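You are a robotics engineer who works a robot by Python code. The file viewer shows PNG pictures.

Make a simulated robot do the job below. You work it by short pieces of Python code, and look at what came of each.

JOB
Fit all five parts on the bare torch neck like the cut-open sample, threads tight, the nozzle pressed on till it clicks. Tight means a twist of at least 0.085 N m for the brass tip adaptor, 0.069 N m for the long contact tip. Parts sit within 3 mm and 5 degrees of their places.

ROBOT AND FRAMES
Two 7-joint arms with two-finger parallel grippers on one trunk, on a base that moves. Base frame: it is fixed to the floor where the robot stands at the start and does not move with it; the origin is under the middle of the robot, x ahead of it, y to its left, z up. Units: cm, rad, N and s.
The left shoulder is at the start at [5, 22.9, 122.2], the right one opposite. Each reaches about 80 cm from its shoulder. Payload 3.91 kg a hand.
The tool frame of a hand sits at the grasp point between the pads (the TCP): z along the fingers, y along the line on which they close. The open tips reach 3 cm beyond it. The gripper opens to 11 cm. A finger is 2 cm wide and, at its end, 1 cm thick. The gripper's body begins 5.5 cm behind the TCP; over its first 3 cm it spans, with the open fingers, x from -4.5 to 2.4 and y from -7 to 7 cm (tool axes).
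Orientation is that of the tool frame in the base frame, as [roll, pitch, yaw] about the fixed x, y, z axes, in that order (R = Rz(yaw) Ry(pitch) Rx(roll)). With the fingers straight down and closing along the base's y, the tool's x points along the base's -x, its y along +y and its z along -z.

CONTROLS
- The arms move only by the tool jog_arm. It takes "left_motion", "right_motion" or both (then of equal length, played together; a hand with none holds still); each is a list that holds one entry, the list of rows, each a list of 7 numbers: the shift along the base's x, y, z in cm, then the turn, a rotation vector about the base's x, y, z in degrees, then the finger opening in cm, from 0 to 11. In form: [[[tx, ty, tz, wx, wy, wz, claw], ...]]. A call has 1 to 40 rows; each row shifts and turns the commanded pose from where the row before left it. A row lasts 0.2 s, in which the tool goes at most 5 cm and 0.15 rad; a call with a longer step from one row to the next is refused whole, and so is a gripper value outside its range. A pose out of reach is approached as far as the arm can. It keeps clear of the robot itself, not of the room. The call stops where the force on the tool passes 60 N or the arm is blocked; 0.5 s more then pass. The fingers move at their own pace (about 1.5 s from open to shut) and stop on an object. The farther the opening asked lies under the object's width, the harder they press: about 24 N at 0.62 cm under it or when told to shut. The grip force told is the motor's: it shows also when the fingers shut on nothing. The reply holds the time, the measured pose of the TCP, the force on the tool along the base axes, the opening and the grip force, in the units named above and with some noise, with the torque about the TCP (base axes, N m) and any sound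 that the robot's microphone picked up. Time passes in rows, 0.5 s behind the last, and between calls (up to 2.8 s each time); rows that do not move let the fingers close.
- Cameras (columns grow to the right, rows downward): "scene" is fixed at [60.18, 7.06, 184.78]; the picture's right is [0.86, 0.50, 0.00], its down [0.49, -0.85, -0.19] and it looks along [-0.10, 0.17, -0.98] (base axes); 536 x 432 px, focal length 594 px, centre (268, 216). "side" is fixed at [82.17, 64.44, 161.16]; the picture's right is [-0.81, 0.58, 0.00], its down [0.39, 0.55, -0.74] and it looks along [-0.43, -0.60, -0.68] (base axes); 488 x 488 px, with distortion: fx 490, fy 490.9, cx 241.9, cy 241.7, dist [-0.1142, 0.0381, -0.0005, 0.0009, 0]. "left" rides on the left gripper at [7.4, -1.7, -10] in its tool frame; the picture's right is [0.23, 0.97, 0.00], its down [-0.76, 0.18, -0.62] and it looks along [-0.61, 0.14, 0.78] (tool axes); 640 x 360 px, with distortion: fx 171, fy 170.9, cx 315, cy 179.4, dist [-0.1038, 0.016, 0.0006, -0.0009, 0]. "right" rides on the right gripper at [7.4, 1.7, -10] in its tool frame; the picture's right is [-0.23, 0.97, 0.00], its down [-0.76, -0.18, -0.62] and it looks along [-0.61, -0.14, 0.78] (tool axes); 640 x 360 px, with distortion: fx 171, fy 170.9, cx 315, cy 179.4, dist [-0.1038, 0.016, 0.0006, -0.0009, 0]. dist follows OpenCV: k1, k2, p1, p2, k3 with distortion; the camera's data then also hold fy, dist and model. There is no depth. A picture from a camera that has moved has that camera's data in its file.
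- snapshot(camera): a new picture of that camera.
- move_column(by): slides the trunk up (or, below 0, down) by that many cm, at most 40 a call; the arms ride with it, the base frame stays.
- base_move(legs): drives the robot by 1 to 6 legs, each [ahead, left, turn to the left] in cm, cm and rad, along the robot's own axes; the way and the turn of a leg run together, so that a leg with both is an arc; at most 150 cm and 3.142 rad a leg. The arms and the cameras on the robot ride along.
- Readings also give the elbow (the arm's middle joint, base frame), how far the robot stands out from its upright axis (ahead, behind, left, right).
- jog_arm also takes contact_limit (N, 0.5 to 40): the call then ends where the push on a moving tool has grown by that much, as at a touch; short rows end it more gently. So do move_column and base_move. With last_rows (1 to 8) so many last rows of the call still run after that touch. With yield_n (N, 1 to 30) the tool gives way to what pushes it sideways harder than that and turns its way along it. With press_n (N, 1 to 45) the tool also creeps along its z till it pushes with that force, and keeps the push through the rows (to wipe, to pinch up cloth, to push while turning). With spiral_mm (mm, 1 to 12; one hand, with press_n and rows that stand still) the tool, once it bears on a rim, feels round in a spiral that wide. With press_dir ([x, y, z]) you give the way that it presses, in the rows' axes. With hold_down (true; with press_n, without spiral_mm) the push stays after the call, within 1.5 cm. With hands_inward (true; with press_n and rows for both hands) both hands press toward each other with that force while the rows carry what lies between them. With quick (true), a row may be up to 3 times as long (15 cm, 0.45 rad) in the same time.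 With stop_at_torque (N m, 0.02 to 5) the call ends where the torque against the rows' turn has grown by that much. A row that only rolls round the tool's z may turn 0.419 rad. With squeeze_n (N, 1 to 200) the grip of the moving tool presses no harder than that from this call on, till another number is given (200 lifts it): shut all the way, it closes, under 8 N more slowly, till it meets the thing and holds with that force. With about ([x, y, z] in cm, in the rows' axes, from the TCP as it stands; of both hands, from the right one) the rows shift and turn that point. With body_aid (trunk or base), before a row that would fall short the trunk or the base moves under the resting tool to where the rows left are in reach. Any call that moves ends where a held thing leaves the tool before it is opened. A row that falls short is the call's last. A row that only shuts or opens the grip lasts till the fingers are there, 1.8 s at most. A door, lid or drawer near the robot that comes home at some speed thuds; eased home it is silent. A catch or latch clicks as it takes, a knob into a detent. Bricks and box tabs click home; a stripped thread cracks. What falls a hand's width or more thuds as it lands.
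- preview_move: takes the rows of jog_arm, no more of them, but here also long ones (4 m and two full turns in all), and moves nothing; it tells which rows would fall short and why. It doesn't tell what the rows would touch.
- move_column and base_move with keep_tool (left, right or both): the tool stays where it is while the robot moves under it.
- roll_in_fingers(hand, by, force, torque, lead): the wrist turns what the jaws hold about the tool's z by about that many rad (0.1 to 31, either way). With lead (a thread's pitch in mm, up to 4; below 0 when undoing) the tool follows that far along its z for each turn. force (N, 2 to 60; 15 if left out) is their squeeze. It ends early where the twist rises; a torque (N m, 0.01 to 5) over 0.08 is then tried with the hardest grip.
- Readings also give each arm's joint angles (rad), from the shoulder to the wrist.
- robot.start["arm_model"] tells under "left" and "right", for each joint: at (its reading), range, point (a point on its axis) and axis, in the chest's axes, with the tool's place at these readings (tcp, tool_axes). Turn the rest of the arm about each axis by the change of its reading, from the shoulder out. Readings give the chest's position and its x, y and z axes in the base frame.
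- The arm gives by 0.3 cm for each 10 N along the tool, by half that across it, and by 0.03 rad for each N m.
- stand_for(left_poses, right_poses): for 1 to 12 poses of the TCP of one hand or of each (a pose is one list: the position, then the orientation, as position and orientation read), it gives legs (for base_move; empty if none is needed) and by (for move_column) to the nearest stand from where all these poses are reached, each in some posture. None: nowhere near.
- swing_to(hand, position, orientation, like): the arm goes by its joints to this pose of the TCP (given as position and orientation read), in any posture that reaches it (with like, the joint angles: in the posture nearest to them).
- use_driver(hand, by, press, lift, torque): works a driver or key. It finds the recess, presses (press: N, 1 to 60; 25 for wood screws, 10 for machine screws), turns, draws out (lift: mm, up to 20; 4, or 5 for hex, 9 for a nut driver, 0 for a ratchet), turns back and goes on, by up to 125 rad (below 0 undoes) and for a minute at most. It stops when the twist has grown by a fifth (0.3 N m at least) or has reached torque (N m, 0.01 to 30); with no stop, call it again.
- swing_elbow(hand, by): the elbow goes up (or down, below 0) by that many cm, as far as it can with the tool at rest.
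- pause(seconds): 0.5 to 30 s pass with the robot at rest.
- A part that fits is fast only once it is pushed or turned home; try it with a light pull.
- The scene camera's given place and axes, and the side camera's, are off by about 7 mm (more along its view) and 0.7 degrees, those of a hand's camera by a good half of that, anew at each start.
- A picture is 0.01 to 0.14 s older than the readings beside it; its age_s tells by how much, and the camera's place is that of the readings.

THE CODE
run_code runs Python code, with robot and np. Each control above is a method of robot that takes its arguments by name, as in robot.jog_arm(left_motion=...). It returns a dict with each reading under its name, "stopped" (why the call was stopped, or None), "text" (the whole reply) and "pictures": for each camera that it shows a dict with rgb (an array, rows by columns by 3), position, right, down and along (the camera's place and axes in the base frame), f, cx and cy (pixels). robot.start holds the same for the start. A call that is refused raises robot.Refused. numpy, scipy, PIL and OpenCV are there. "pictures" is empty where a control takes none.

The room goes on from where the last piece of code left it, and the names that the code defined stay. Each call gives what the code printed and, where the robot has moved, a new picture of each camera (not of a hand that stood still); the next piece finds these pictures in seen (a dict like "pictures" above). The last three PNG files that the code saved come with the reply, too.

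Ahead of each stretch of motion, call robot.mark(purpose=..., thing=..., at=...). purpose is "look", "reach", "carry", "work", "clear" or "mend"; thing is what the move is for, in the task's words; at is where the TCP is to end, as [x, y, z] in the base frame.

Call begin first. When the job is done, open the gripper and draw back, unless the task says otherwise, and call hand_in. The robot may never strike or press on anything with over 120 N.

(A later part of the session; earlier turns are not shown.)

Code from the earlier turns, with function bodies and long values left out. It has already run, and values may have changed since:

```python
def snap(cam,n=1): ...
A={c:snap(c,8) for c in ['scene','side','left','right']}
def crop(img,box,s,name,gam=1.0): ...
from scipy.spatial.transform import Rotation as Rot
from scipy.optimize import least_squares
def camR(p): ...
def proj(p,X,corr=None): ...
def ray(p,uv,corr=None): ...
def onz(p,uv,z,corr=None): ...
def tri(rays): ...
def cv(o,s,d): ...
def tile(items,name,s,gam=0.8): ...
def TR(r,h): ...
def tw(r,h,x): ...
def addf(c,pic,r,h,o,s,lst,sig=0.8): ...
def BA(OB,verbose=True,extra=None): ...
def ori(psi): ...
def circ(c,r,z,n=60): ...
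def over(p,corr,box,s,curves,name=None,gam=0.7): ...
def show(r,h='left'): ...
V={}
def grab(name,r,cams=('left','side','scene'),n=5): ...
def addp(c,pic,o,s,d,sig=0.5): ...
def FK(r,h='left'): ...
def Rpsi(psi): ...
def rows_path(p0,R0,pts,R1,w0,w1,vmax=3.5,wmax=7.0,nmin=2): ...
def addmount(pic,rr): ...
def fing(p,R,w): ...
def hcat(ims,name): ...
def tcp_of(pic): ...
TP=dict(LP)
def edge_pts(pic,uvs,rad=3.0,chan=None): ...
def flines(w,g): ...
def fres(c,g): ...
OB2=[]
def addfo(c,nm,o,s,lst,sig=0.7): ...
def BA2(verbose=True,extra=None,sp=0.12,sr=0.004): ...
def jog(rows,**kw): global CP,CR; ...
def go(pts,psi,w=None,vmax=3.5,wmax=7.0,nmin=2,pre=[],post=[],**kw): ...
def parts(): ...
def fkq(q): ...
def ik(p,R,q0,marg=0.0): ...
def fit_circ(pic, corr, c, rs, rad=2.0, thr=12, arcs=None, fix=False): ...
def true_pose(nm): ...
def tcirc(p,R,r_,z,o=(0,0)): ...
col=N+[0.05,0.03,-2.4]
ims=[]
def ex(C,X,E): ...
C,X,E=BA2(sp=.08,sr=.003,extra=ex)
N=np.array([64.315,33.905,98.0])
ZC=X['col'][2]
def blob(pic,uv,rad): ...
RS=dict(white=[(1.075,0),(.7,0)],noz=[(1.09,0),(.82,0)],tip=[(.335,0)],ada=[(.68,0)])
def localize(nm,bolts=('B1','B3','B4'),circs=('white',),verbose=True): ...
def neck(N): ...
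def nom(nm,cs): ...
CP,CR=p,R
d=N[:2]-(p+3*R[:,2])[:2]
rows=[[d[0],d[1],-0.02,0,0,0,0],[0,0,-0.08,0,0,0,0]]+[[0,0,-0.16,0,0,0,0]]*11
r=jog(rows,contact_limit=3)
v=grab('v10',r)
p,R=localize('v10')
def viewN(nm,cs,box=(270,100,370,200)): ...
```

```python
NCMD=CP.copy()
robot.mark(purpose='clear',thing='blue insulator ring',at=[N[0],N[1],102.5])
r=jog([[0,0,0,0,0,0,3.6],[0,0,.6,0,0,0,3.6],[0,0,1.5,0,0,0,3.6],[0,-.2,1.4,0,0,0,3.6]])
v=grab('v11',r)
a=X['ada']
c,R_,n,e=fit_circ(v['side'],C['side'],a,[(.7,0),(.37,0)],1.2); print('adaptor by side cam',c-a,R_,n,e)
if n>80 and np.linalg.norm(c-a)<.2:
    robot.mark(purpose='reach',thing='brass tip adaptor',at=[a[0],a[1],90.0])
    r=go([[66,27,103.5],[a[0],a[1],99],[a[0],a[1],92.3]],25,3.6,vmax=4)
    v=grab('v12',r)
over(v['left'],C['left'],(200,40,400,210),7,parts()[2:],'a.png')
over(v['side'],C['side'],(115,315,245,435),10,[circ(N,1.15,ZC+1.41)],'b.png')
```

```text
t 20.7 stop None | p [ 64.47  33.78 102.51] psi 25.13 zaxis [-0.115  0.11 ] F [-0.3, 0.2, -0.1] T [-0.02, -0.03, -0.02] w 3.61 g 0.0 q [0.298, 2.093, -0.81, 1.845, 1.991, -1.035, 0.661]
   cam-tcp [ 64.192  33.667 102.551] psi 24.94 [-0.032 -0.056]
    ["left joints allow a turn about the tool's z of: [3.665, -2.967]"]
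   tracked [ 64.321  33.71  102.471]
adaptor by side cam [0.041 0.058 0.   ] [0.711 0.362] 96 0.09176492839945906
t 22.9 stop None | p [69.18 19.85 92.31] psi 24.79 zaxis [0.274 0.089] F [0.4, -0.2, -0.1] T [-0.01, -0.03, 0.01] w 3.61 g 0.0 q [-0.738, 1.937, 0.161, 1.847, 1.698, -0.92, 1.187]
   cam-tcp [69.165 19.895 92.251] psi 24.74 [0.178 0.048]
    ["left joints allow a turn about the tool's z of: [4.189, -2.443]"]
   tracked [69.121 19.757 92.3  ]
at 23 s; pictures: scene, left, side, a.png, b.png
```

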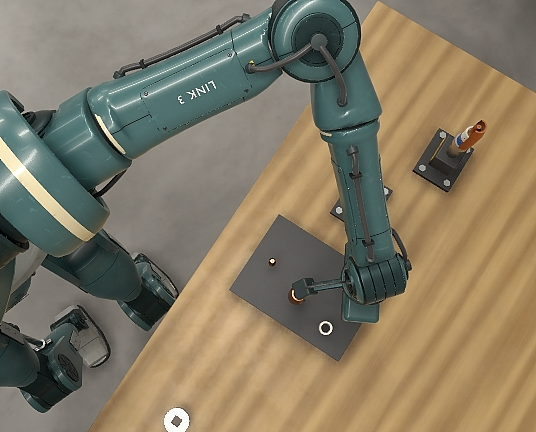

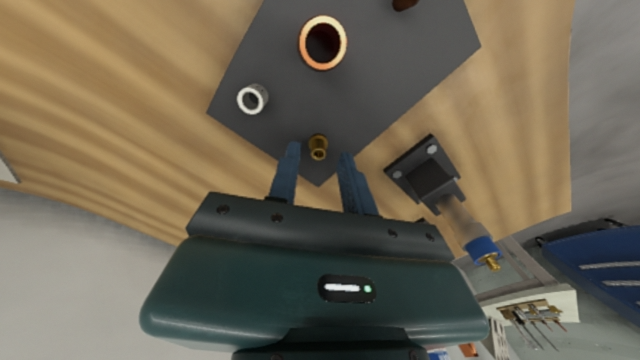

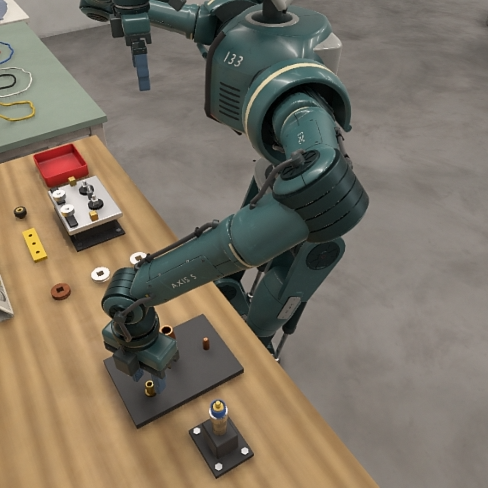

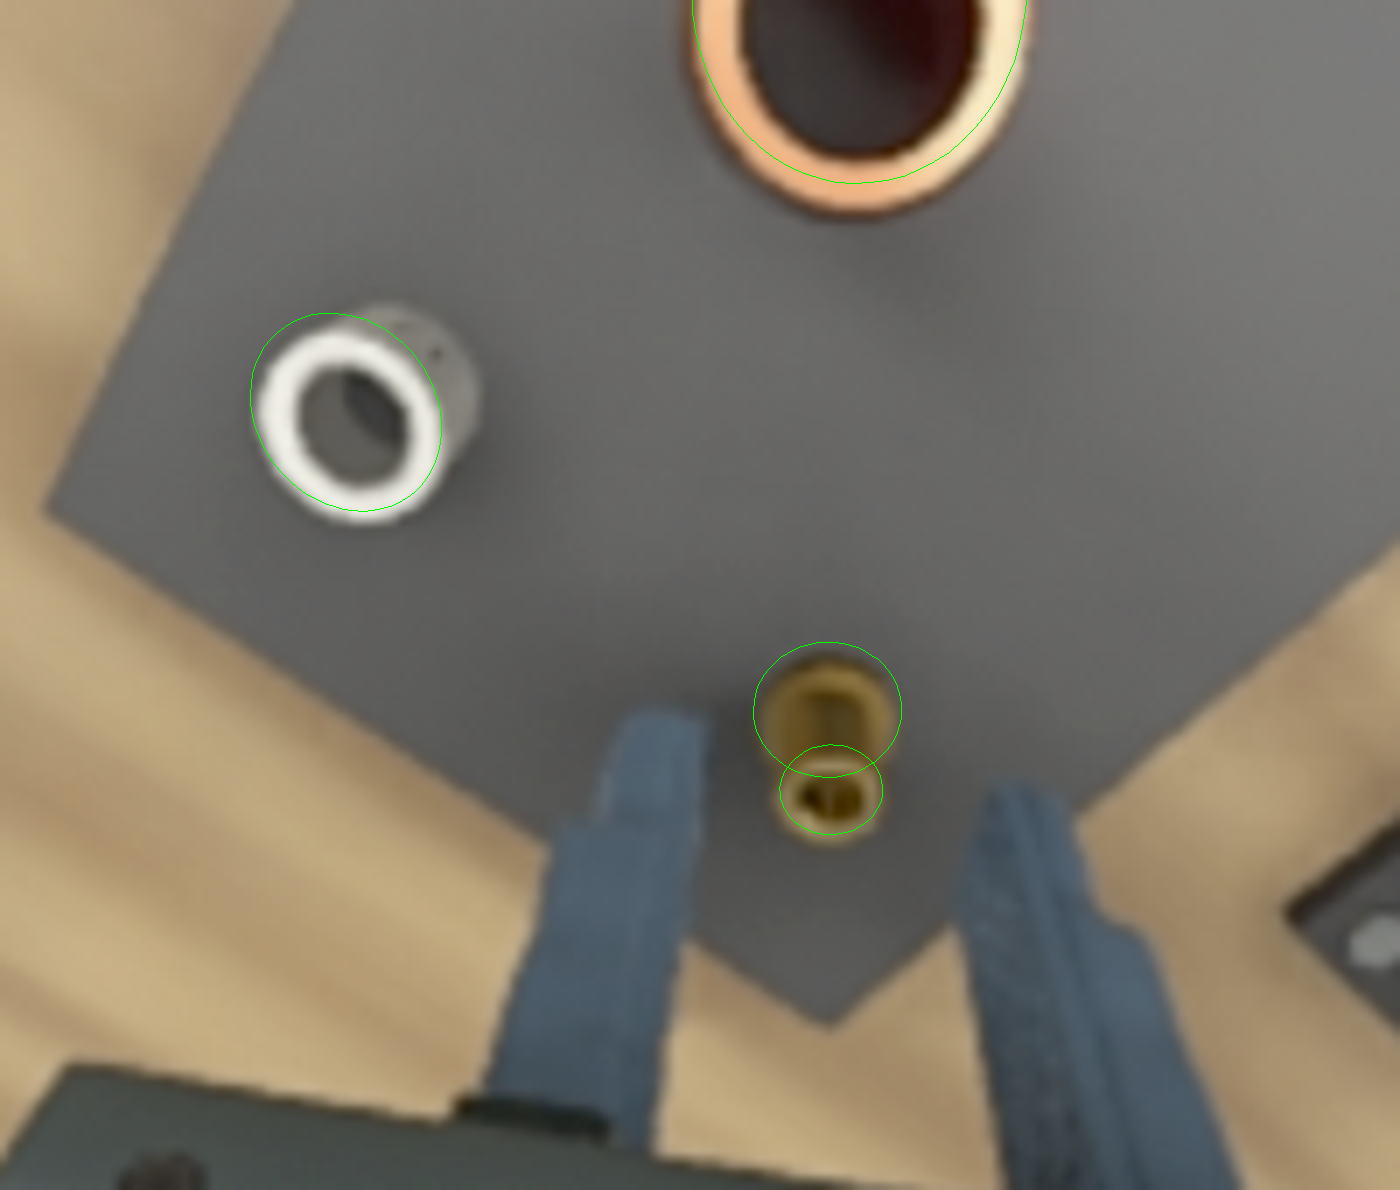

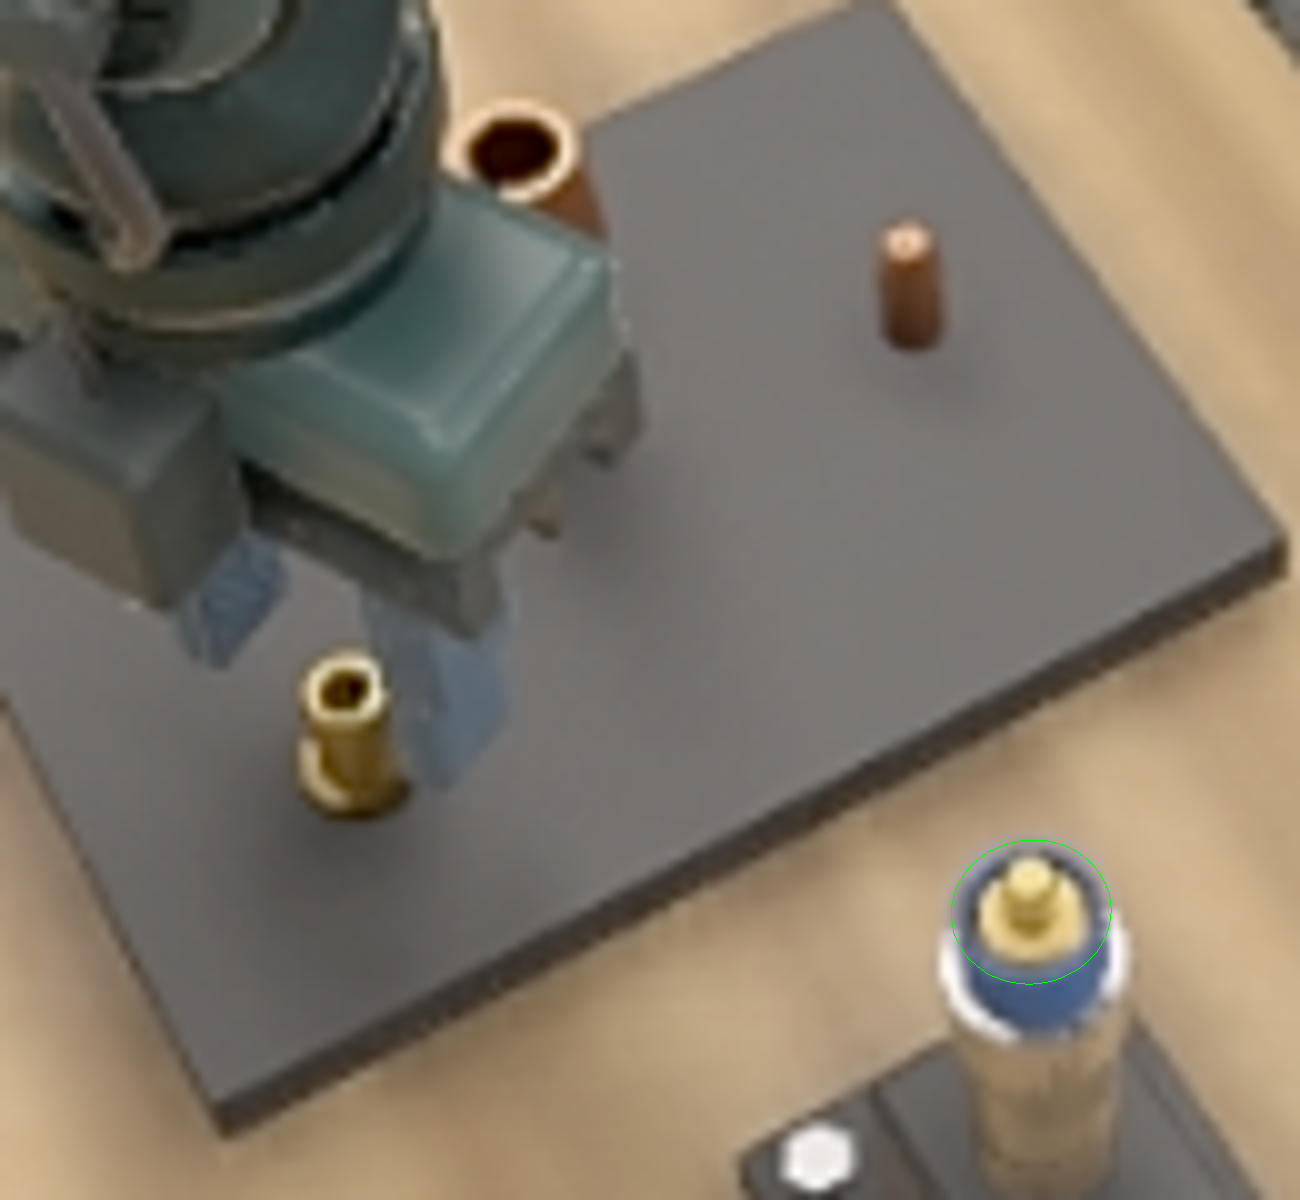

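```python
pic=v['left']
for k,off,rs in [('white',[.1,.15,0],RS['white']),('noz',[.15,.05,0],RS['noz']),('ada',[.13,.06,0],[(.69,0),(.4,0)])]:
    c,R_,n,e=fit_circ(pic,C['left'],X[k]+off,rs,1.5); print(k,c-X[k],R_,n,e); OB2.append(('left',pic,k,proj(pic,c,C['left'])[0],0.25))
addp('left',pic,(200,40),7,dict(M3=(41,510),M2=(829,1032)),0.4); addp('left',pic,(0,0),1,dict(M1=(481,46)),0.8)
uv=proj(pic,X['B4']+[.15,.1,0],C['left'])[0]; u2,ar,ct=blob(pic,uv,4.2); print(uv,u2,ar,ct); OB2.append(('left',pic,'B4',u2,.4))
addfo('side','v12',(115,315),10,[((-1,-1.8,3),(222,672)),((-1,2.8,3),(443,793))],0.8)
for nm in['v9','v10']:
    q=V[nm]['left']
    for k in['B1','B3','B4']:
        uv=proj(q,X[k],C['left'])[0]; rad=np.linalg.norm(proj(q,circ(X[k],.62,X[k][2]),C['left'])-uv,axis=1).mean(); OB2.append(('left',q,k,blob(q,uv,rad)[0],.3))
    c=fit_circ(q,C['left'],X['white'],RS['white'],2.5)[0]; OB2.append(('left',q,'white',proj(q,c,C['left'])[0],0.3))
C,X,E=BA2(sp=.08,sr=.002,extra=ex)
for nm in['v9','v10','v12']: print(nm,true_pose(nm)[0],np.degrees(true_pose(nm)[1][:2,2]))
hcat([over(pic,C['left'],(450,215,520,285),11,nom('v12',[circ(N,1.38,ZC),circ(N,1.15,ZC+1.41),circ(N,.33,98.1)])),over(pic,C['left'],(450,215,520,285),11,[])],'a.png')
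```

```text
white [0.115 0.123 0.   ] [1.068 0.705] 96 0.19874483502952994
noz [0.115 0.11  0.   ] [1.089 0.825] 96 0.08632796779409393
ada [0.11  0.089 0.   ] [0.673 0.411] 96 0.19979225775179799
[432.048 149.744] [432.331 149.473] 1.0511419240935858 90.39333333333332
scene [ 0.17  -0.074  1.479] [ 0.372 -0.655 -0.45 ]
side [ 0.033  0.073 -0.473] [-0.306 -0.07   0.094]
left [-0.387 -0.081 -0.774] [-0.269 -0.044 -0.307]
right [-0.251  0.189 -0.37 ] [-0.041 -0.208  0.272]
B1 [62.118 37.529 86.244] [0.049 0.053 0.086]
B2 [66.918 37.268 86.245] [0.062 0.062 0.087]
B3 [66.507 30.269 86.245] [0.05  0.047 0.086]
B4 [61.718 30.547 86.245] [0.045 0.046 0.086]
M1 [53.373 25.015 86.181] [0.048 0.054 0.085]
M2 [74.136 23.827 86.175] [0.068 0.06  0.085]
M3 [73.319  8.956 86.175] [0.069 0.061 0.085]
M4 [52.478 10.173 86.175] [0.055 0.061 0.086]
S1 [70.898 51.028 86.246] [0.092 0.096 0.088]
S3 [75.284 43.757 86.245] [0.09  0.09  0.088]
S4 [70.503 44.024 86.245] [0.087 0.086 0.088]
TC [49.583 68.811 84.4  ] [0.174 0.435 0.588]
W1 [ 55.645 -11.601  85.818] [0.121 0.154 0.262]
W2 [ 64.695 -11.992  85.959] [0.163 0.256 0.291]
ada [69.14  19.755 88.843] [0.053 0.046 0.09 ]
blue [58.132 21.795 87.592] [0.05  0.052 0.082]
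blue2 [65.015 20.225 87.592] [0.048 0.046 0.08 ]
col [64.326 33.913 95.808] [0.044 0.044 0.085]
noz [62.492 14.623 93.085] [0.044 0.041 0.076]
stip [ 73.091  47.385 102.45 ] [0.107 0.142 0.241]
stud [64.301 33.899 97.987] [0.047 0.047 0.132]
tip [56.375 17.382 88.897] [0.042 0.043 0.091]
white [68.895 12.406 88.191] [0.056 0.048 0.086]
v0 dp [ 0.034 -0.061 -0.004] dr [-0.012  0.005 -0.004] read-cam [-0.01  -0.062  0.01 ]
v1 dp [-0.029  0.008  0.043] dr [-0.032  0.096 -0.012] read-cam [-0.024  0.062 -0.014]
v10 dp [-0.015 -0.032  0.053] dr [-0.047 -0.004 -0.009] read-cam [-0.035  0.003  0.06 ]
v12 dp [-0.097 -0.101 -0.006] dr [-0.008  0.004 -0.015] read-cam [ 0.015 -0.045  0.059]
v2 dp [ 0.023  0.067 -0.02 ] dr [ 0.053 -0.008  0.032] read-cam [0.079 0.139 0.04 ]
v3 dp [ 0.065 -0.109 -0.016] dr [-0.028 -0.016  0.018] read-cam [-0.048 -0.125 -0.036]
v4 dp [ 0.021  0.035 -0.013] dr [ 0.02  -0.014 -0.033] read-cam [0.204 0.1   0.082]
v5 dp [-0.028  0.066 -0.025] dr [-0.002 -0.017 -0.019] read-cam [0.13  0.057 0.11 ]
v8 dp [-0.057 -0.06  -0.003] dr [-0.028  0.026 -0.032] read-cam [-0.038 -0.07   0.066]
v9 dp [0.089 0.117 0.024] dr [ 0.038 -0.035  0.048] read-cam [0.228 0.155 0.107]
[0.016 2.969 0.954]
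res left v0 M4 [-0.798 -0.75 ]
res right None [ 29.551  -9.886 121.009] [0.888 1.38 ]
res left v1 M1 [ 0.025 -1.119]
res left v1 stud [-0.676  0.414]
res right None stud [ 1.098 -0.079]
resF scene v0 [-1.  -5.5  3. ] [ 0.142 -1.319]
v9 [ 64.471  34.072 100.827] [-0.112 -0.103]
v10 [64.259 33.856 99.103] [-0.065 -0.069]
v12 [69.068 19.794 92.246] [0.174 0.04 ]
at 23 s; pictures: a.png
```

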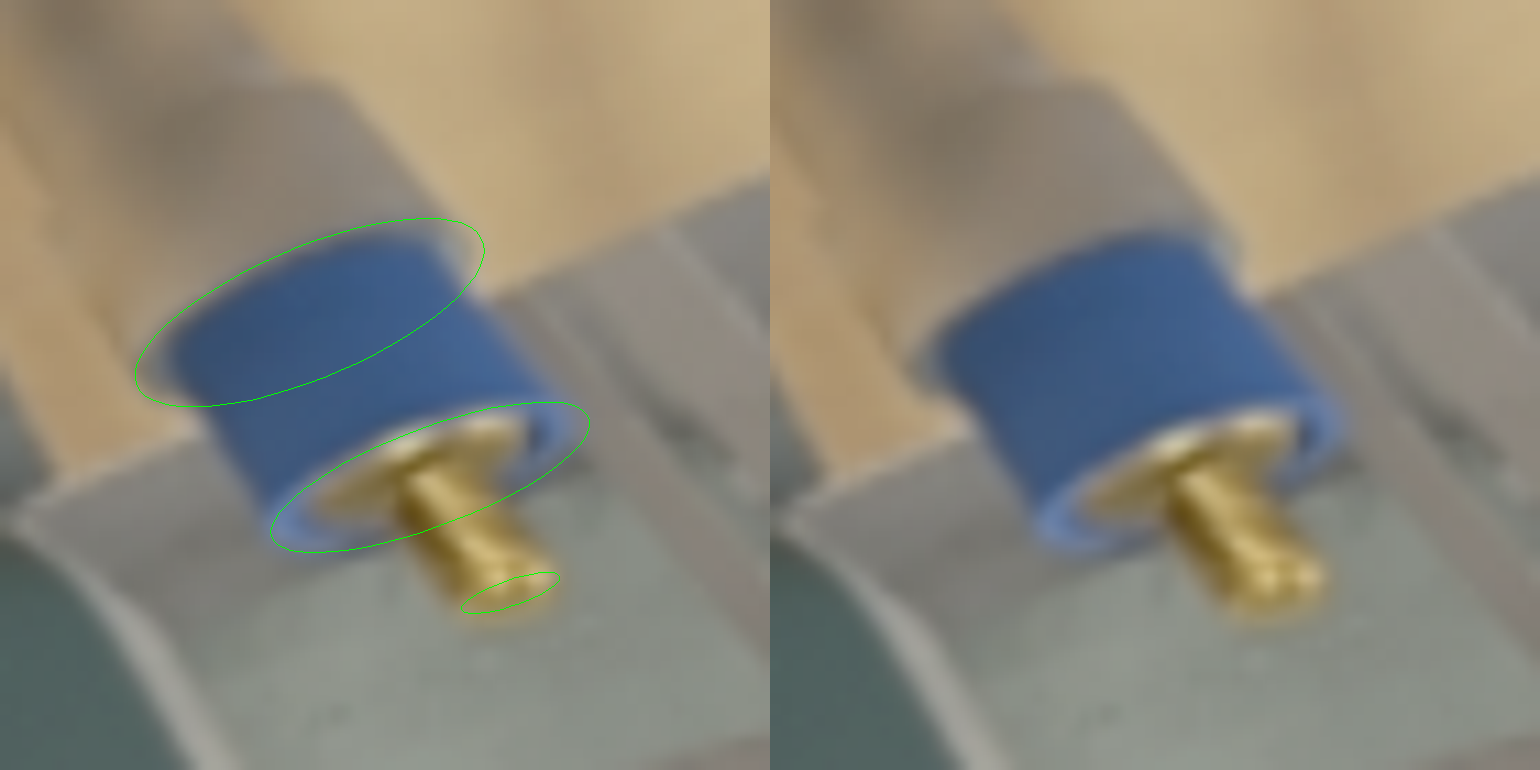

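```python
a=X['ada']; ZC=X['col'][2]; N=np.array([64.315,33.905,98.2]); RS['ada']=[(.675,0),(.41,0)]
r=go([[a[0],a[1],90.0]],25,2.6,vmax=1.0)
v=grab('v13',r,('left',)); p,R=localize('v13',('B4',),('white','noz','ada'))
d=a[:2]-(p+2*R[:,2])[:2]; print('off',d)
if np.linalg.norm(d)<.3:
    r=jog([[d[0]*.8,d[1]*.8,0,0,0,0,2.0],[0,0,0,0,0,0,0]],squeeze_n=20)
    v=grab('v14',r); p,R=localize('v14',('B4',),('white','noz'))
def inhand(nm,z,rs,rad=2.0,o=(0,0)):
    q=dict(TP); q['f64']=V[nm]['left']['f64']; c,R_,n,e=fit_circ(q,C['left'],[o[0],o[1],z],rs,rad); print('in hand',c,R_,n,e); return c
zt=p[2]-a[2]; c=inhand('v14',zt,RS['ada'],1.3)
over(v['left'],C['left'],(280,125,360,195),14,nom('v14',[tcirc(p,R,.675,zt,c),tcirc(p,R,1.05,zt+2.3,c)]),'a.png')
```

```text
t 24.0 stop None | p [69.1  19.75 90.03] psi 24.79 zaxis [0.274 0.089] F [0.9, 0.3, -0.5] T [0.02, 0.0, 0.0] w 2.62 g 0.0 q [-0.852, 1.965, 0.195, 1.82, 1.689, -0.845, 1.201]
   cam-tcp [68.981 19.698 89.952] psi 24.61 [0.209 0.139]
    ["left joints allow a turn about the tool's z of: [4.189, -2.443]"]
   tracked [69.14  19.755 90.   ]
   B4 [-0.414  0.14 ] area 0.75 contrast 92
   white [-0.032 -0.028  0.   ] [1.064 0.707] 96 0.1937825608368811
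   noz [-0.023 -0.026  0.   ] [1.083 0.827] 96 0.09568688021506551
   ada [-0.035 -0.036  0.   ] [0.648 0.401] 90 0.1585741063862324
true [68.995 19.732 89.963] tilt [0.217 0.114] tip axis [69.007 19.738 86.963] res [ 0.263 -0.24  -0.024 -0.054  0.028  0.075 -0.137  0.097]
off [0.137 0.019]
t 24.9 stop None | p [69.23 19.7  90.07] psi 24.73 zaxis [0.246 0.013] F [0.1, 0.0, 0.5] T [-0.01, -0.03, 0.0] w 1.33 g 17.8 q [-0.86, 1.97, 0.202, 1.81, 1.698, -0.845, 1.194]
   cam-tcp [69.278 19.753 90.033] psi 24.65 [0.205 0.032]
    ["left joints allow a turn about the tool's z of: [4.189, -2.443]"]
   tracked [69.25  19.771 90.   ]
   B4 [-0.214  0.841] area 0.75 contrast 92
   white [0.072 0.021 0.   ] [1.068 0.72 ] 96 0.17477437243296187
   noz [0.039 0.039 0.   ] [1.095 0.838] 96 0.09222779019642202
true [69.229 19.722 90.01 ] tilt [0.21  0.031] tip axis [69.24  19.724 87.01 ] res [ 0.019 -0.166  0.199 -0.163 -0.085  0.05 ]
in hand [0.038 0.034 1.167] [0.673 0.434] 88 0.10075564227116467
at 25 s; pictures: scene, left, side, a.png
```

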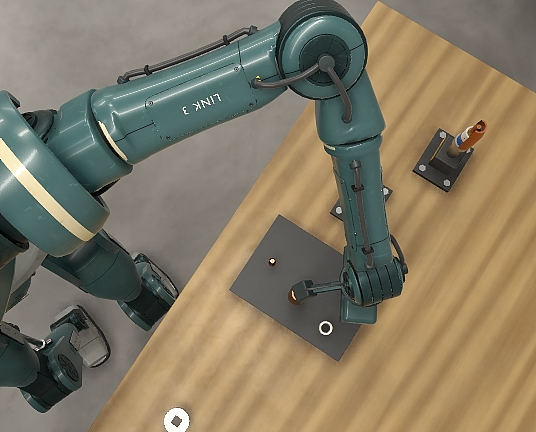

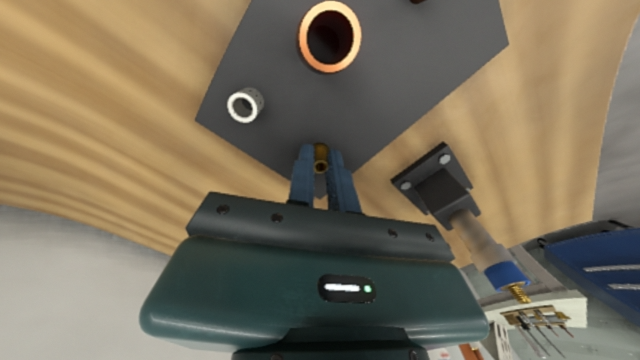

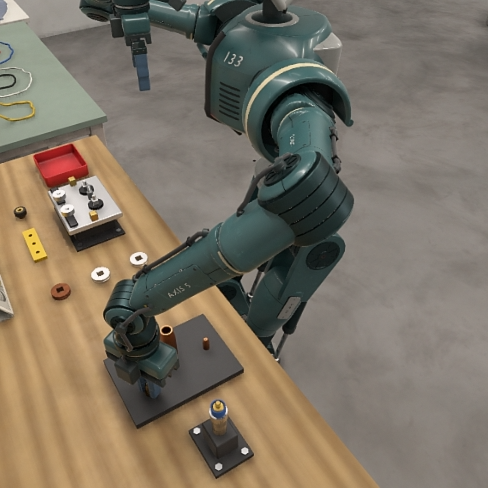

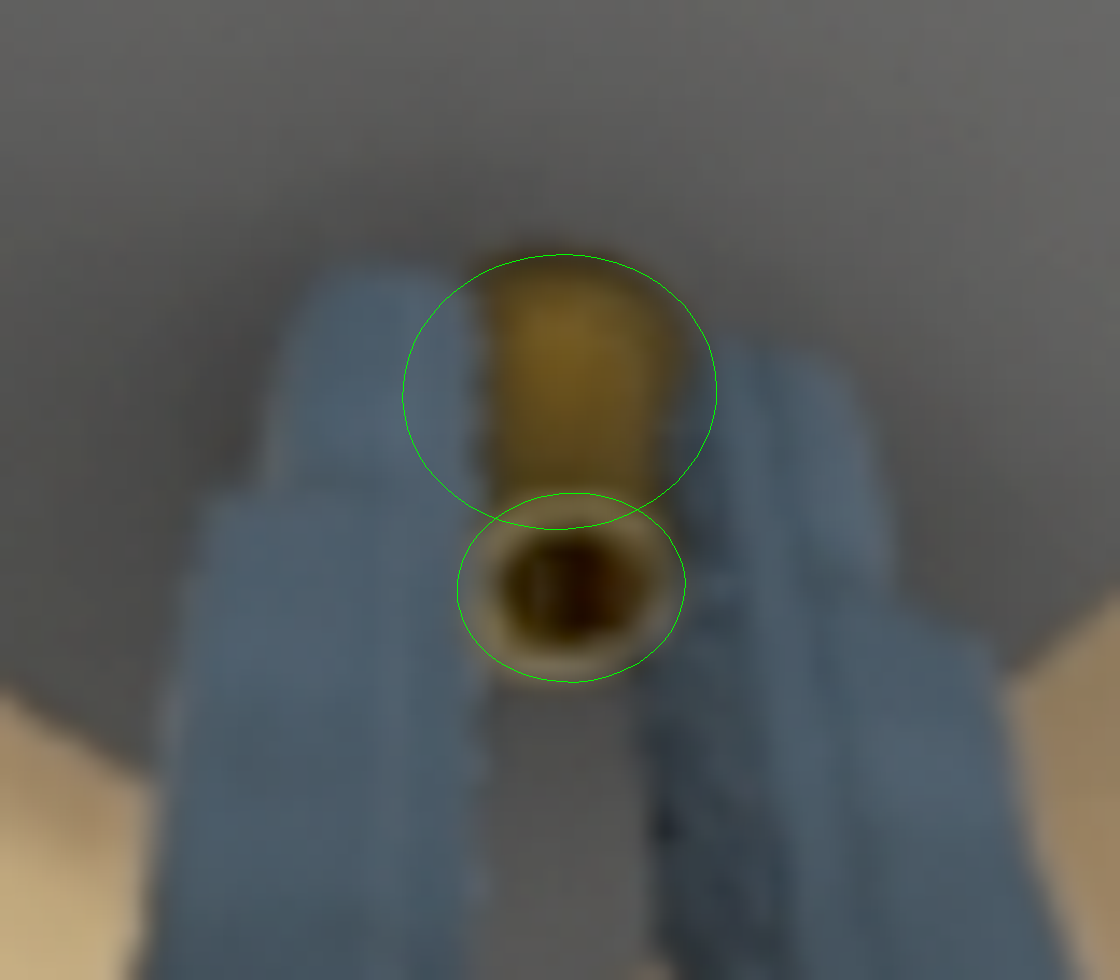

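```python
ZA=p[2]-X['M1'][2]; ZT=zt
robot.mark(purpose='carry',thing='brass tip adaptor',at=[N[0],N[1],101.7])
r=go([[CP[0],CP[1],97],[66.5,27,104.5],[N[0],N[1],104],[N[0],N[1],103.0]],25,vmax=4,post=[[0,0,-.25,0,0,0,0],[0,0,-.15,0,0,0,0]])
v=grab('v15',r); p,R=localize('v15'); c=inhand('v15',ZT,RS['ada'],1.3)
viewN('v15',[circ(N,1.15,ZC+1.41),circ(N,.35,98.2),tcirc(p,R,.675,ZT,c),tcirc(p,R,1.08,ZA,c)])
```

```text
t 27.7 stop None | p [ 64.46  34.07 102.68] psi 24.84 zaxis [0.142 0.103] F [0.5, -0.3, -0.6] T [0.02, -0.02, -0.03] w 1.33 g 18.0 q [0.342, 2.08, -0.831, 1.845, 1.967, -1.056, 0.661]
   cam-tcp [ 64.278  34.018 102.71 ] psi 24.64 [ 0.149 -0.05 ]
    ["left joints allow a turn about the tool's z of: [3.665, -2.967]"]
   tracked [ 64.315  33.905 102.6  ]
   B1 [0.431 0.326] area 0.83 contrast 84
   B3 [ 0.283 -0.126] area 0.86 contrast 86
   B4 [0.36  0.139] area 0.86 contrast 113
   white [-0.028 -0.002  0.   ] [1.084 0.695] 96 0.10465990385620547
true [ 64.302  33.979 102.698] tilt [ 0.143 -0.022] tip axis [64.309 33.978 99.698] res [-0.192 -0.257 -0.048  0.126 -0.061 -0.122  0.115 -0.019]
in hand [0.074 0.042 1.167] [0.655 0.407] 73 0.11914089957439235
at 28 s; pictures: scene, left, side, a.png, b.png
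```

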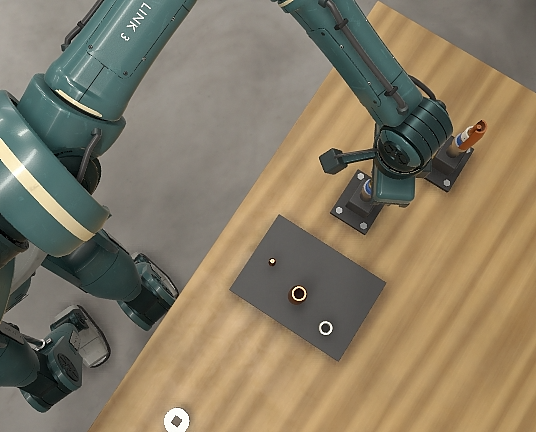

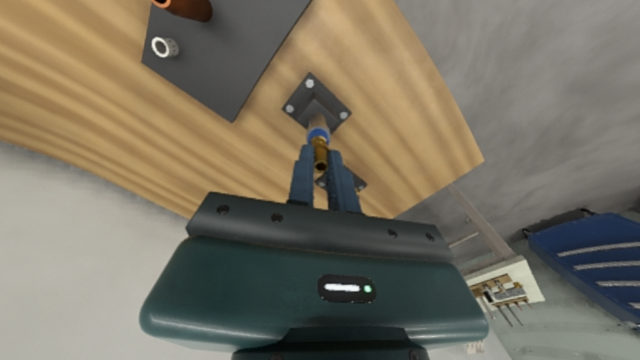

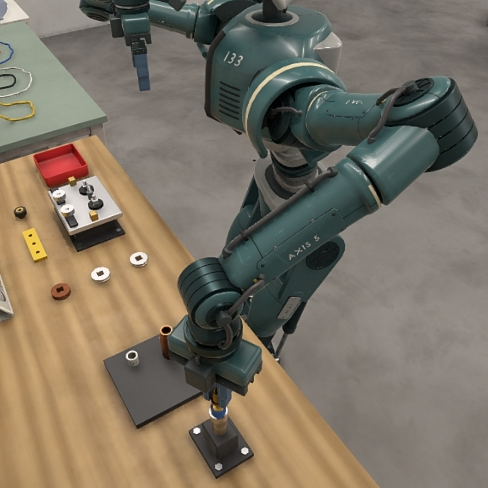

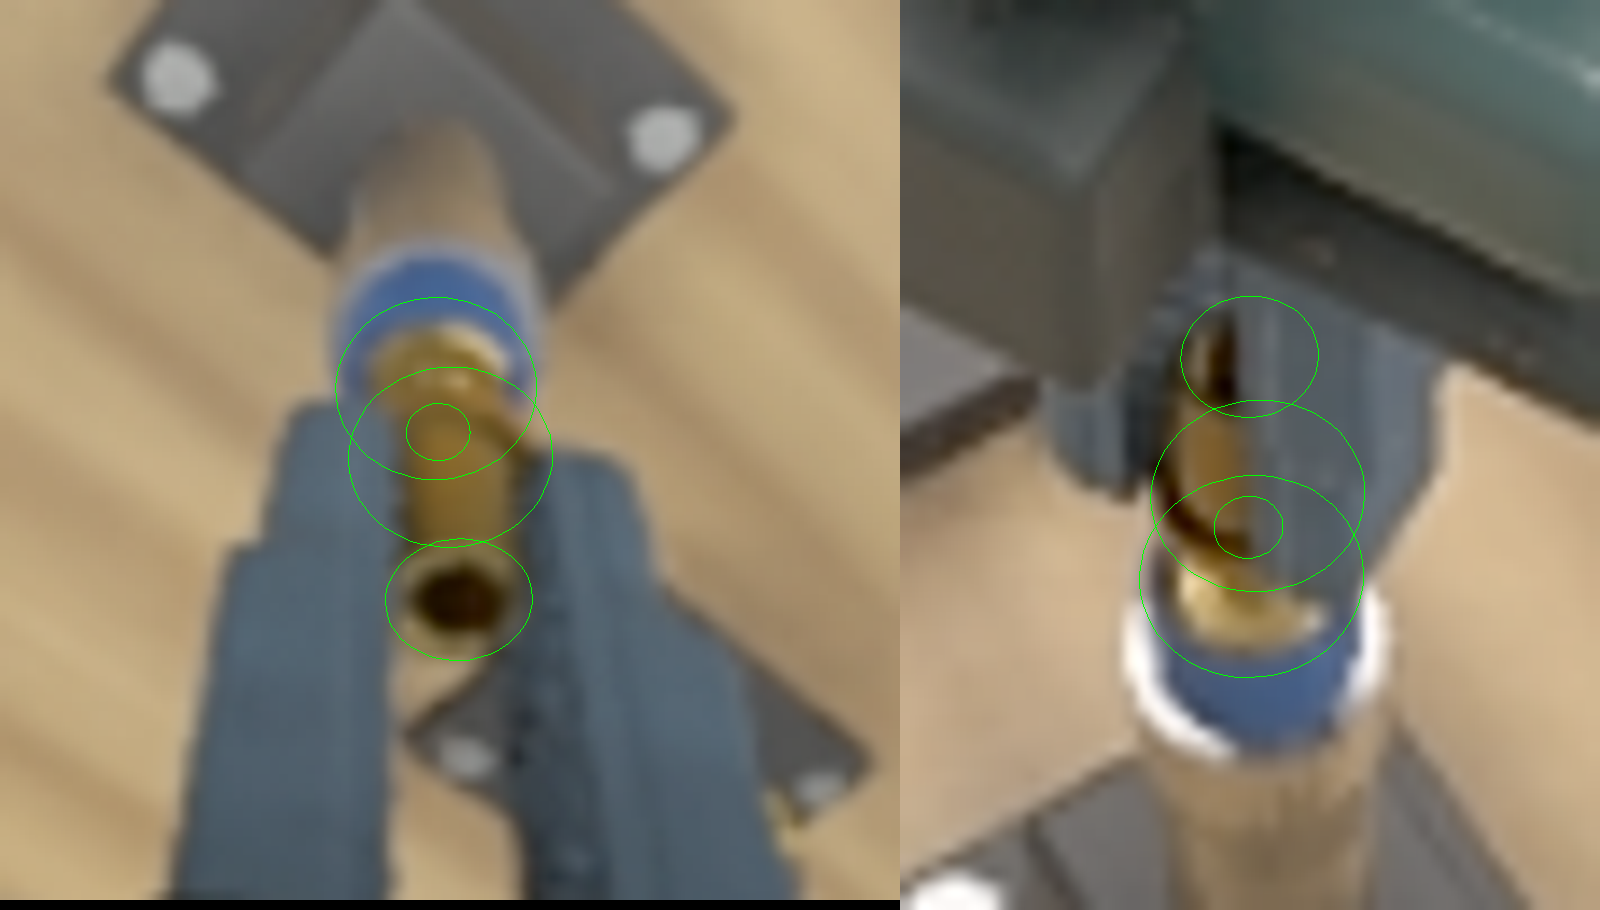

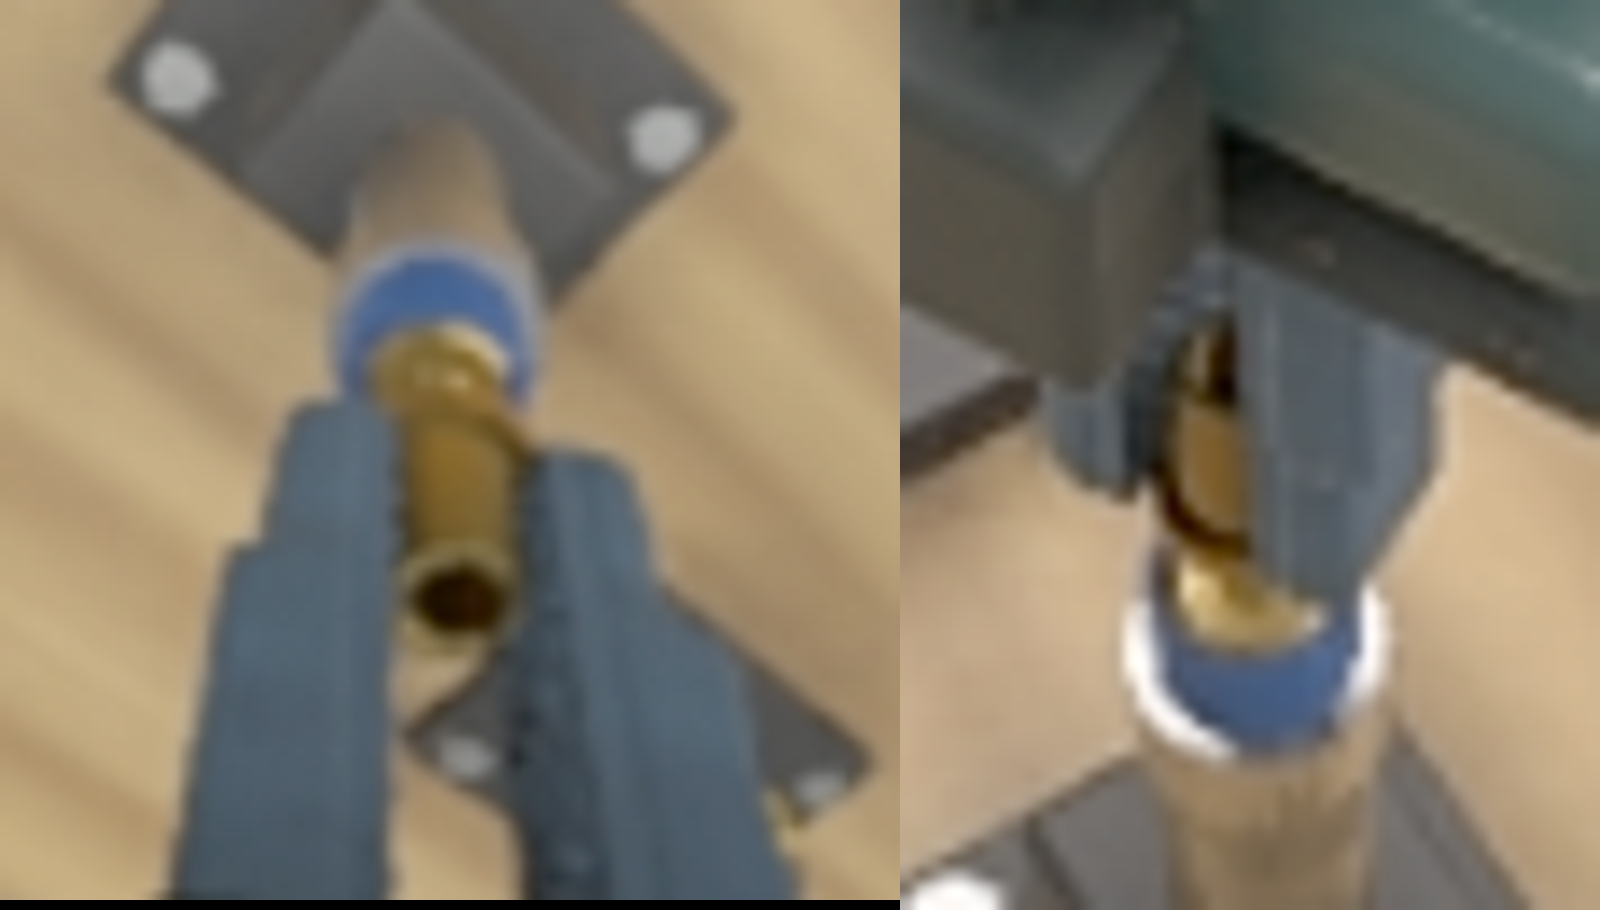

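```python
rows=[[.06,-.035,-0.12,0,0,0,0]]+[[0,0,-0.12,0,0,0,0]]*12
r=jog(rows,contact_limit=3)
v=grab('v16',r); p,R=localize('v16'); c=inhand('v16',ZT,RS['ada'],1.3); print('bottom z',p[2]-ZA)
viewN('v16',[circ(N,1.15,ZC+1.41),circ(N,.35,98.2),tcirc(p,R,.675,ZT,c),tcirc(p,R,1.08,ZA,c)])
```

```text
t 30.6 stop stopped in row 12 (left hand): the force on the tool changed by as much as was asked; the commanded pose now lies on the row's line, as far along as the tool got | p [ 64.37  33.87 101.44] psi 24.84 zaxis [0.121 0.283] F [-1.4, 1.9, 0.4] T [0.07, 0.06, -0.02] w 1.33 g 17.6 q [0.326, 2.056, -0.838, 1.843, 1.943, -1.033, 0.675]
   cam-tcp [ 64.414  33.93  101.347] psi 24.68 [0.142 0.167]
    ["left joints allow a turn about the tool's z of: [3.665, -2.967]", "stopped in row 12 (left hand): the force on the tool changed by as much as was asked; the commanded pose now lies on the row's line, as far along as the tool got"]
   tracked [ 64.375  33.87  101.04 ]
   B1 [-0.351  0.482] area 0.79 contrast 77
   B3 [-0.299  0.47 ] area 0.81 contrast 93
   B4 [-0.435  0.565] area 0.85 contrast 122
   white [0.06  0.039 0.   ] [1.075 0.711] 96 0.10742250843975575
true [ 64.337  33.911 101.363] tilt [0.119 0.182] tip axis [64.344 33.92  98.363] res [ 0.03  -0.023  0.093 -0.002  0.179 -0.002 -0.178 -0.047]
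in hand [0.073 0.046 1.167] [0.668 0.416] 76 0.11103825764214165
bottom z 97.53357924167038
at 31 s; pictures: scene, left, side, a.png, b.png
```

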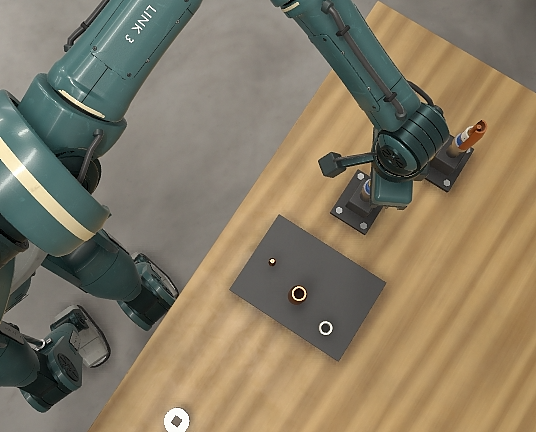

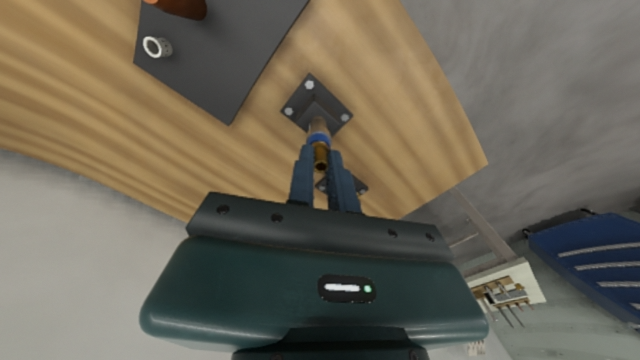

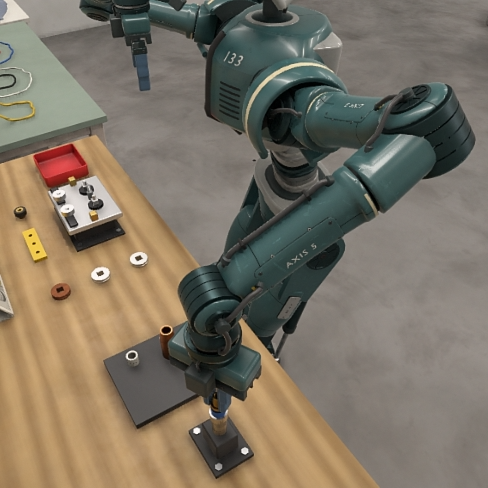

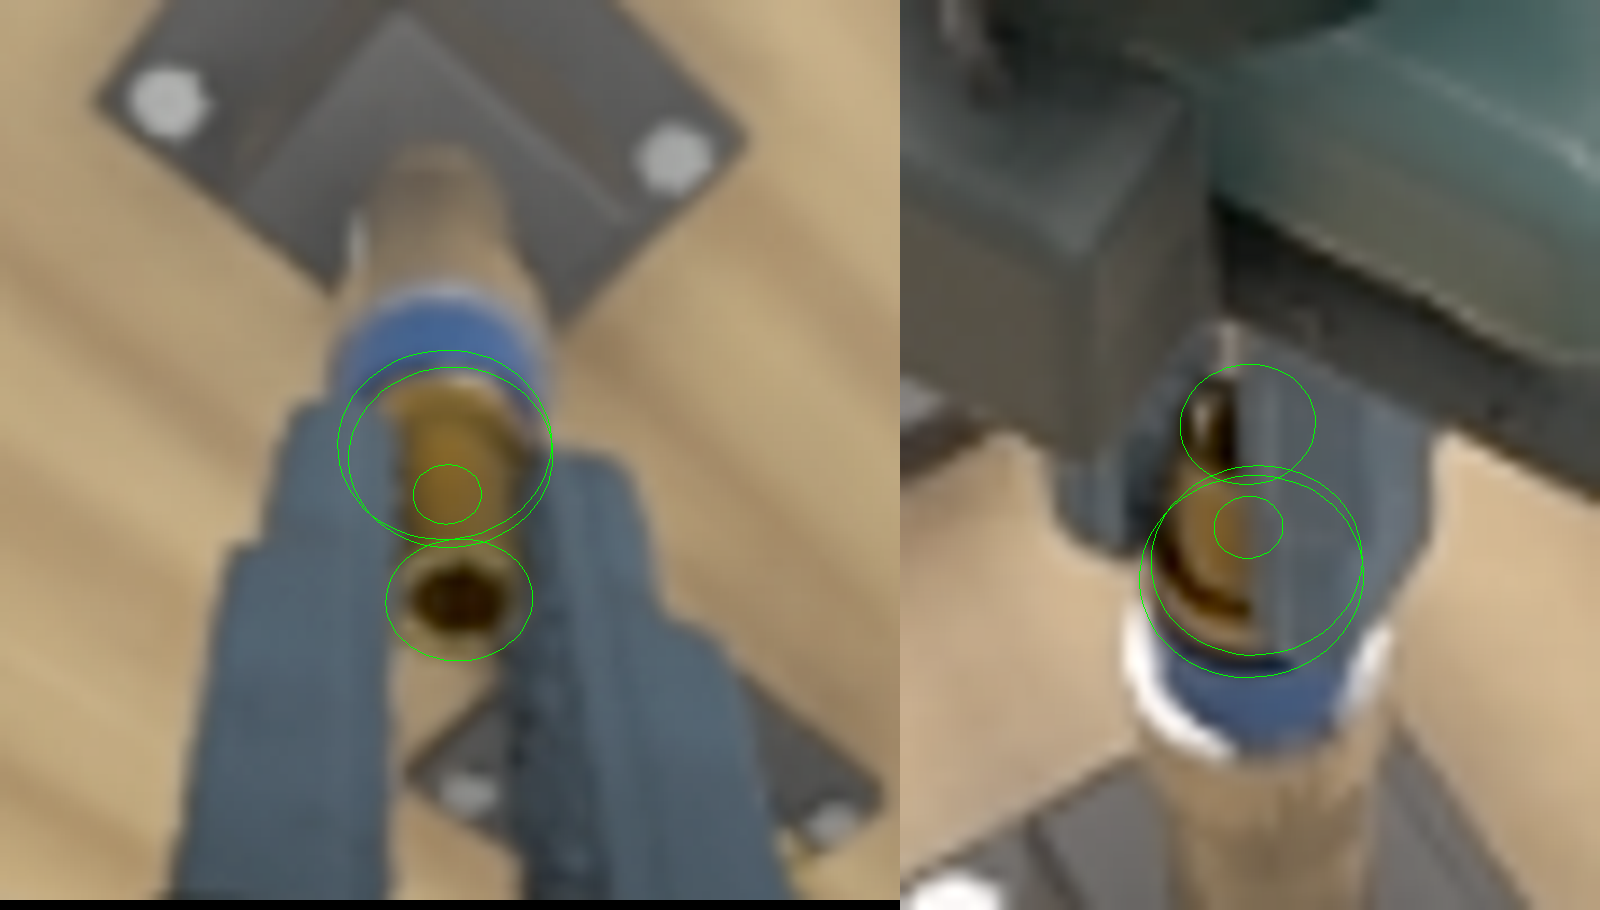

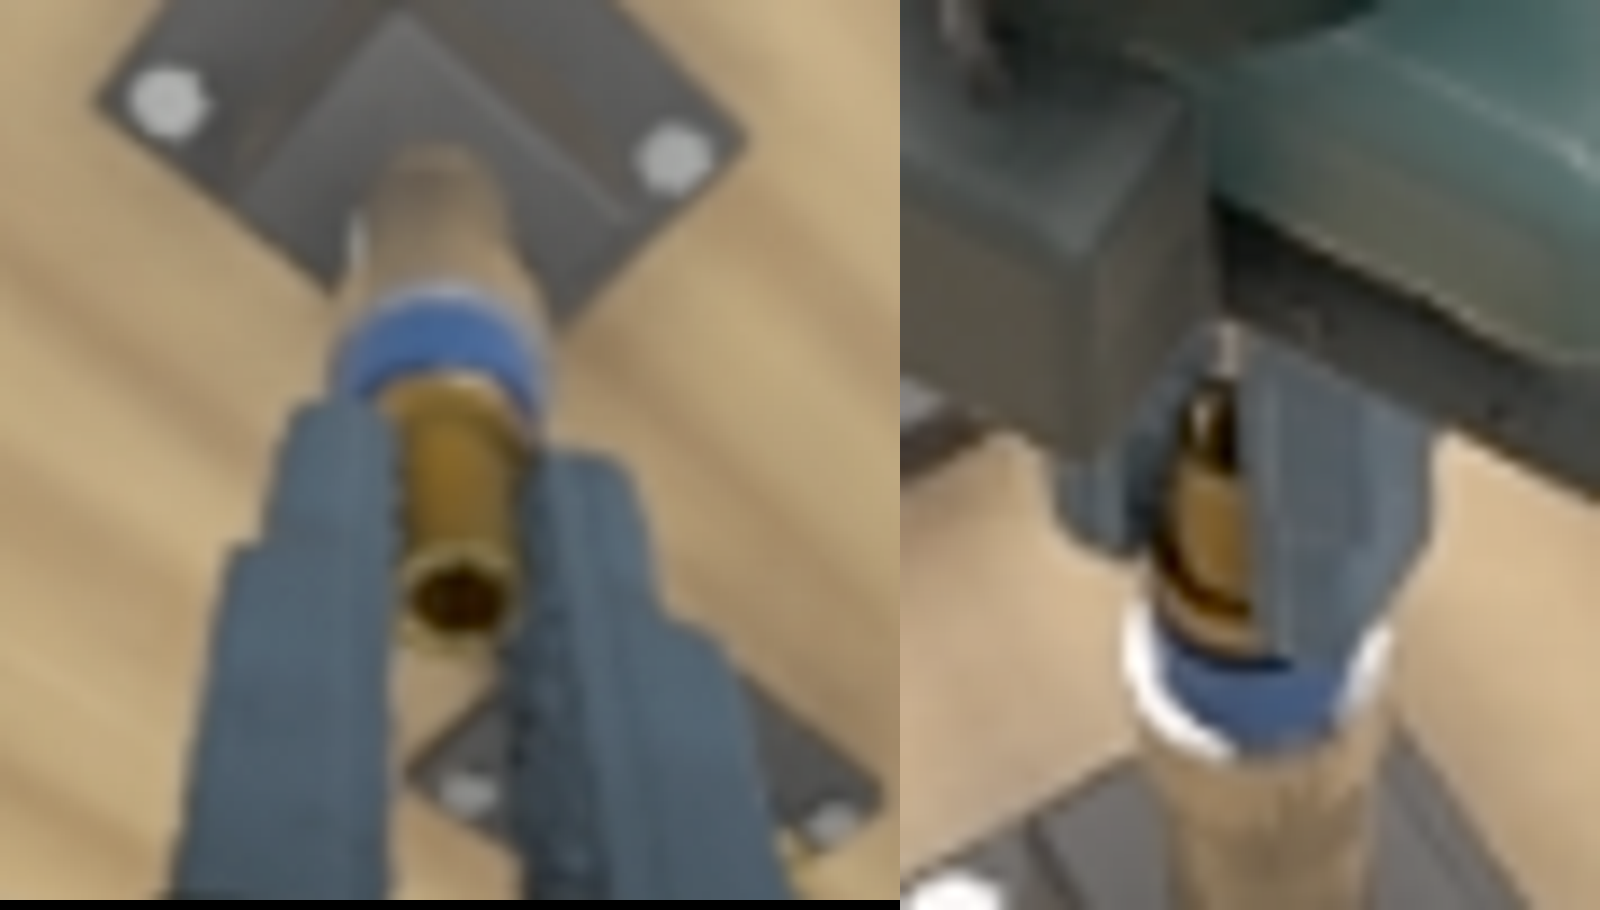

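```python
CP[2]=101.33
robot.mark(purpose='work',thing='brass tip adaptor',at=[N[0],N[1],101.03])
r=jog([[-.045,.03,-0.06,0,0,0,0]])
r=robot.roll_in_fingers(hand='left',by=25,force=15,torque=0.13,lead=1.25); L=r; print(r['text'])
v=grab('v17',r); LP=v['left']; W=r['left_gripper_width']; show(r)
crop(v['left']['rgb'],(260,90,380,200),9,'a.png',.7); crop(v['side']['rgb'],(183,365,253,435),12,'b.png',.7)
```

```text
t 31.1 stop None | p [ 64.36  33.87 101.44] psi 24.84 zaxis [0.222 0.203] F [2.0, 2.1, 2.3] T [0.07, 0.02, 0.01] w 1.33 g 18.3 q [0.328, 2.058, -0.841, 1.845, 1.943, -1.03, 0.675]
   cam-tcp [ 64.252  33.936 101.422] psi 24.66 [0.293 0.159]
    ["left joints allow a turn about the tool's z of: [3.665, -2.967]"]
   tracked [ 64.33  33.9  101.27]
t: 78.5
left_position: [64.31, 33.92, 101.06]
left_orientation: [-3.14, 0.0, 2.371]
left_contact_force: [0.5, 0.6, 0.2]
left_mean force: [-0.17, 0.31, -0.1]
left_ft_torque: [-0.01, 0.02, 0.03]
left_gripper_width: 2.32
left_gripper_force: 0.0
left_joint angles: [0.567, 1.967, -0.96, 1.84, 1.82, -1.159, -0.48]
left_elbow: [37.35, 39.91, 131.56]
right_position: [44.12, -22.87, 123.93]
right_orientation: [-3.14, -0.001, 2.788]
right_contact_force: [0.5, -0.7, 0.2]
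right_mean force: [-0.32, 0.08, -0.17]
right_ft_torque: [0.03, 0.0, 0.0]
right_gripper_width: 11.01
right_gripper_force: 0.0
right_joint angles: [1.796, 0.319, -1.051, 1.998, -1.093, 1.991, -1.3]
right_elbow: [40.05, -49.41, 130.32]
trunk travel left (down, up): [-44.3, 6.0]
robot x, y, heading: [18.38, -8.68, -0.355]
stands out: [40.5, 29.5, 61.9, 37.4]
chest position: [18.9, -8.83, 122.29]
chest axes: [[0.938, -0.3466, 0.0], [0.3466, 0.938, 0.0], [0.0, 0.0, 1.0]]
fingers rolled: 19.984
strokes: 9
stopped: the twist at the wrist rose to the torque asked for
t 78.5 stop the twist at the wrist rose to the torque asked for | p [ 64.31  33.92 101.06] psi -44.15 zaxis [-0.064 -0.065] F [0.5, 0.6, 0.2] T [-0.01, 0.02, 0.03] w 2.32 g 0.0 q [0.567, 1.967, -0.96, 1.84, 1.82, -1.159, -0.48]
at 79 s; pictures: scene, left, side, a.png, b.png
```

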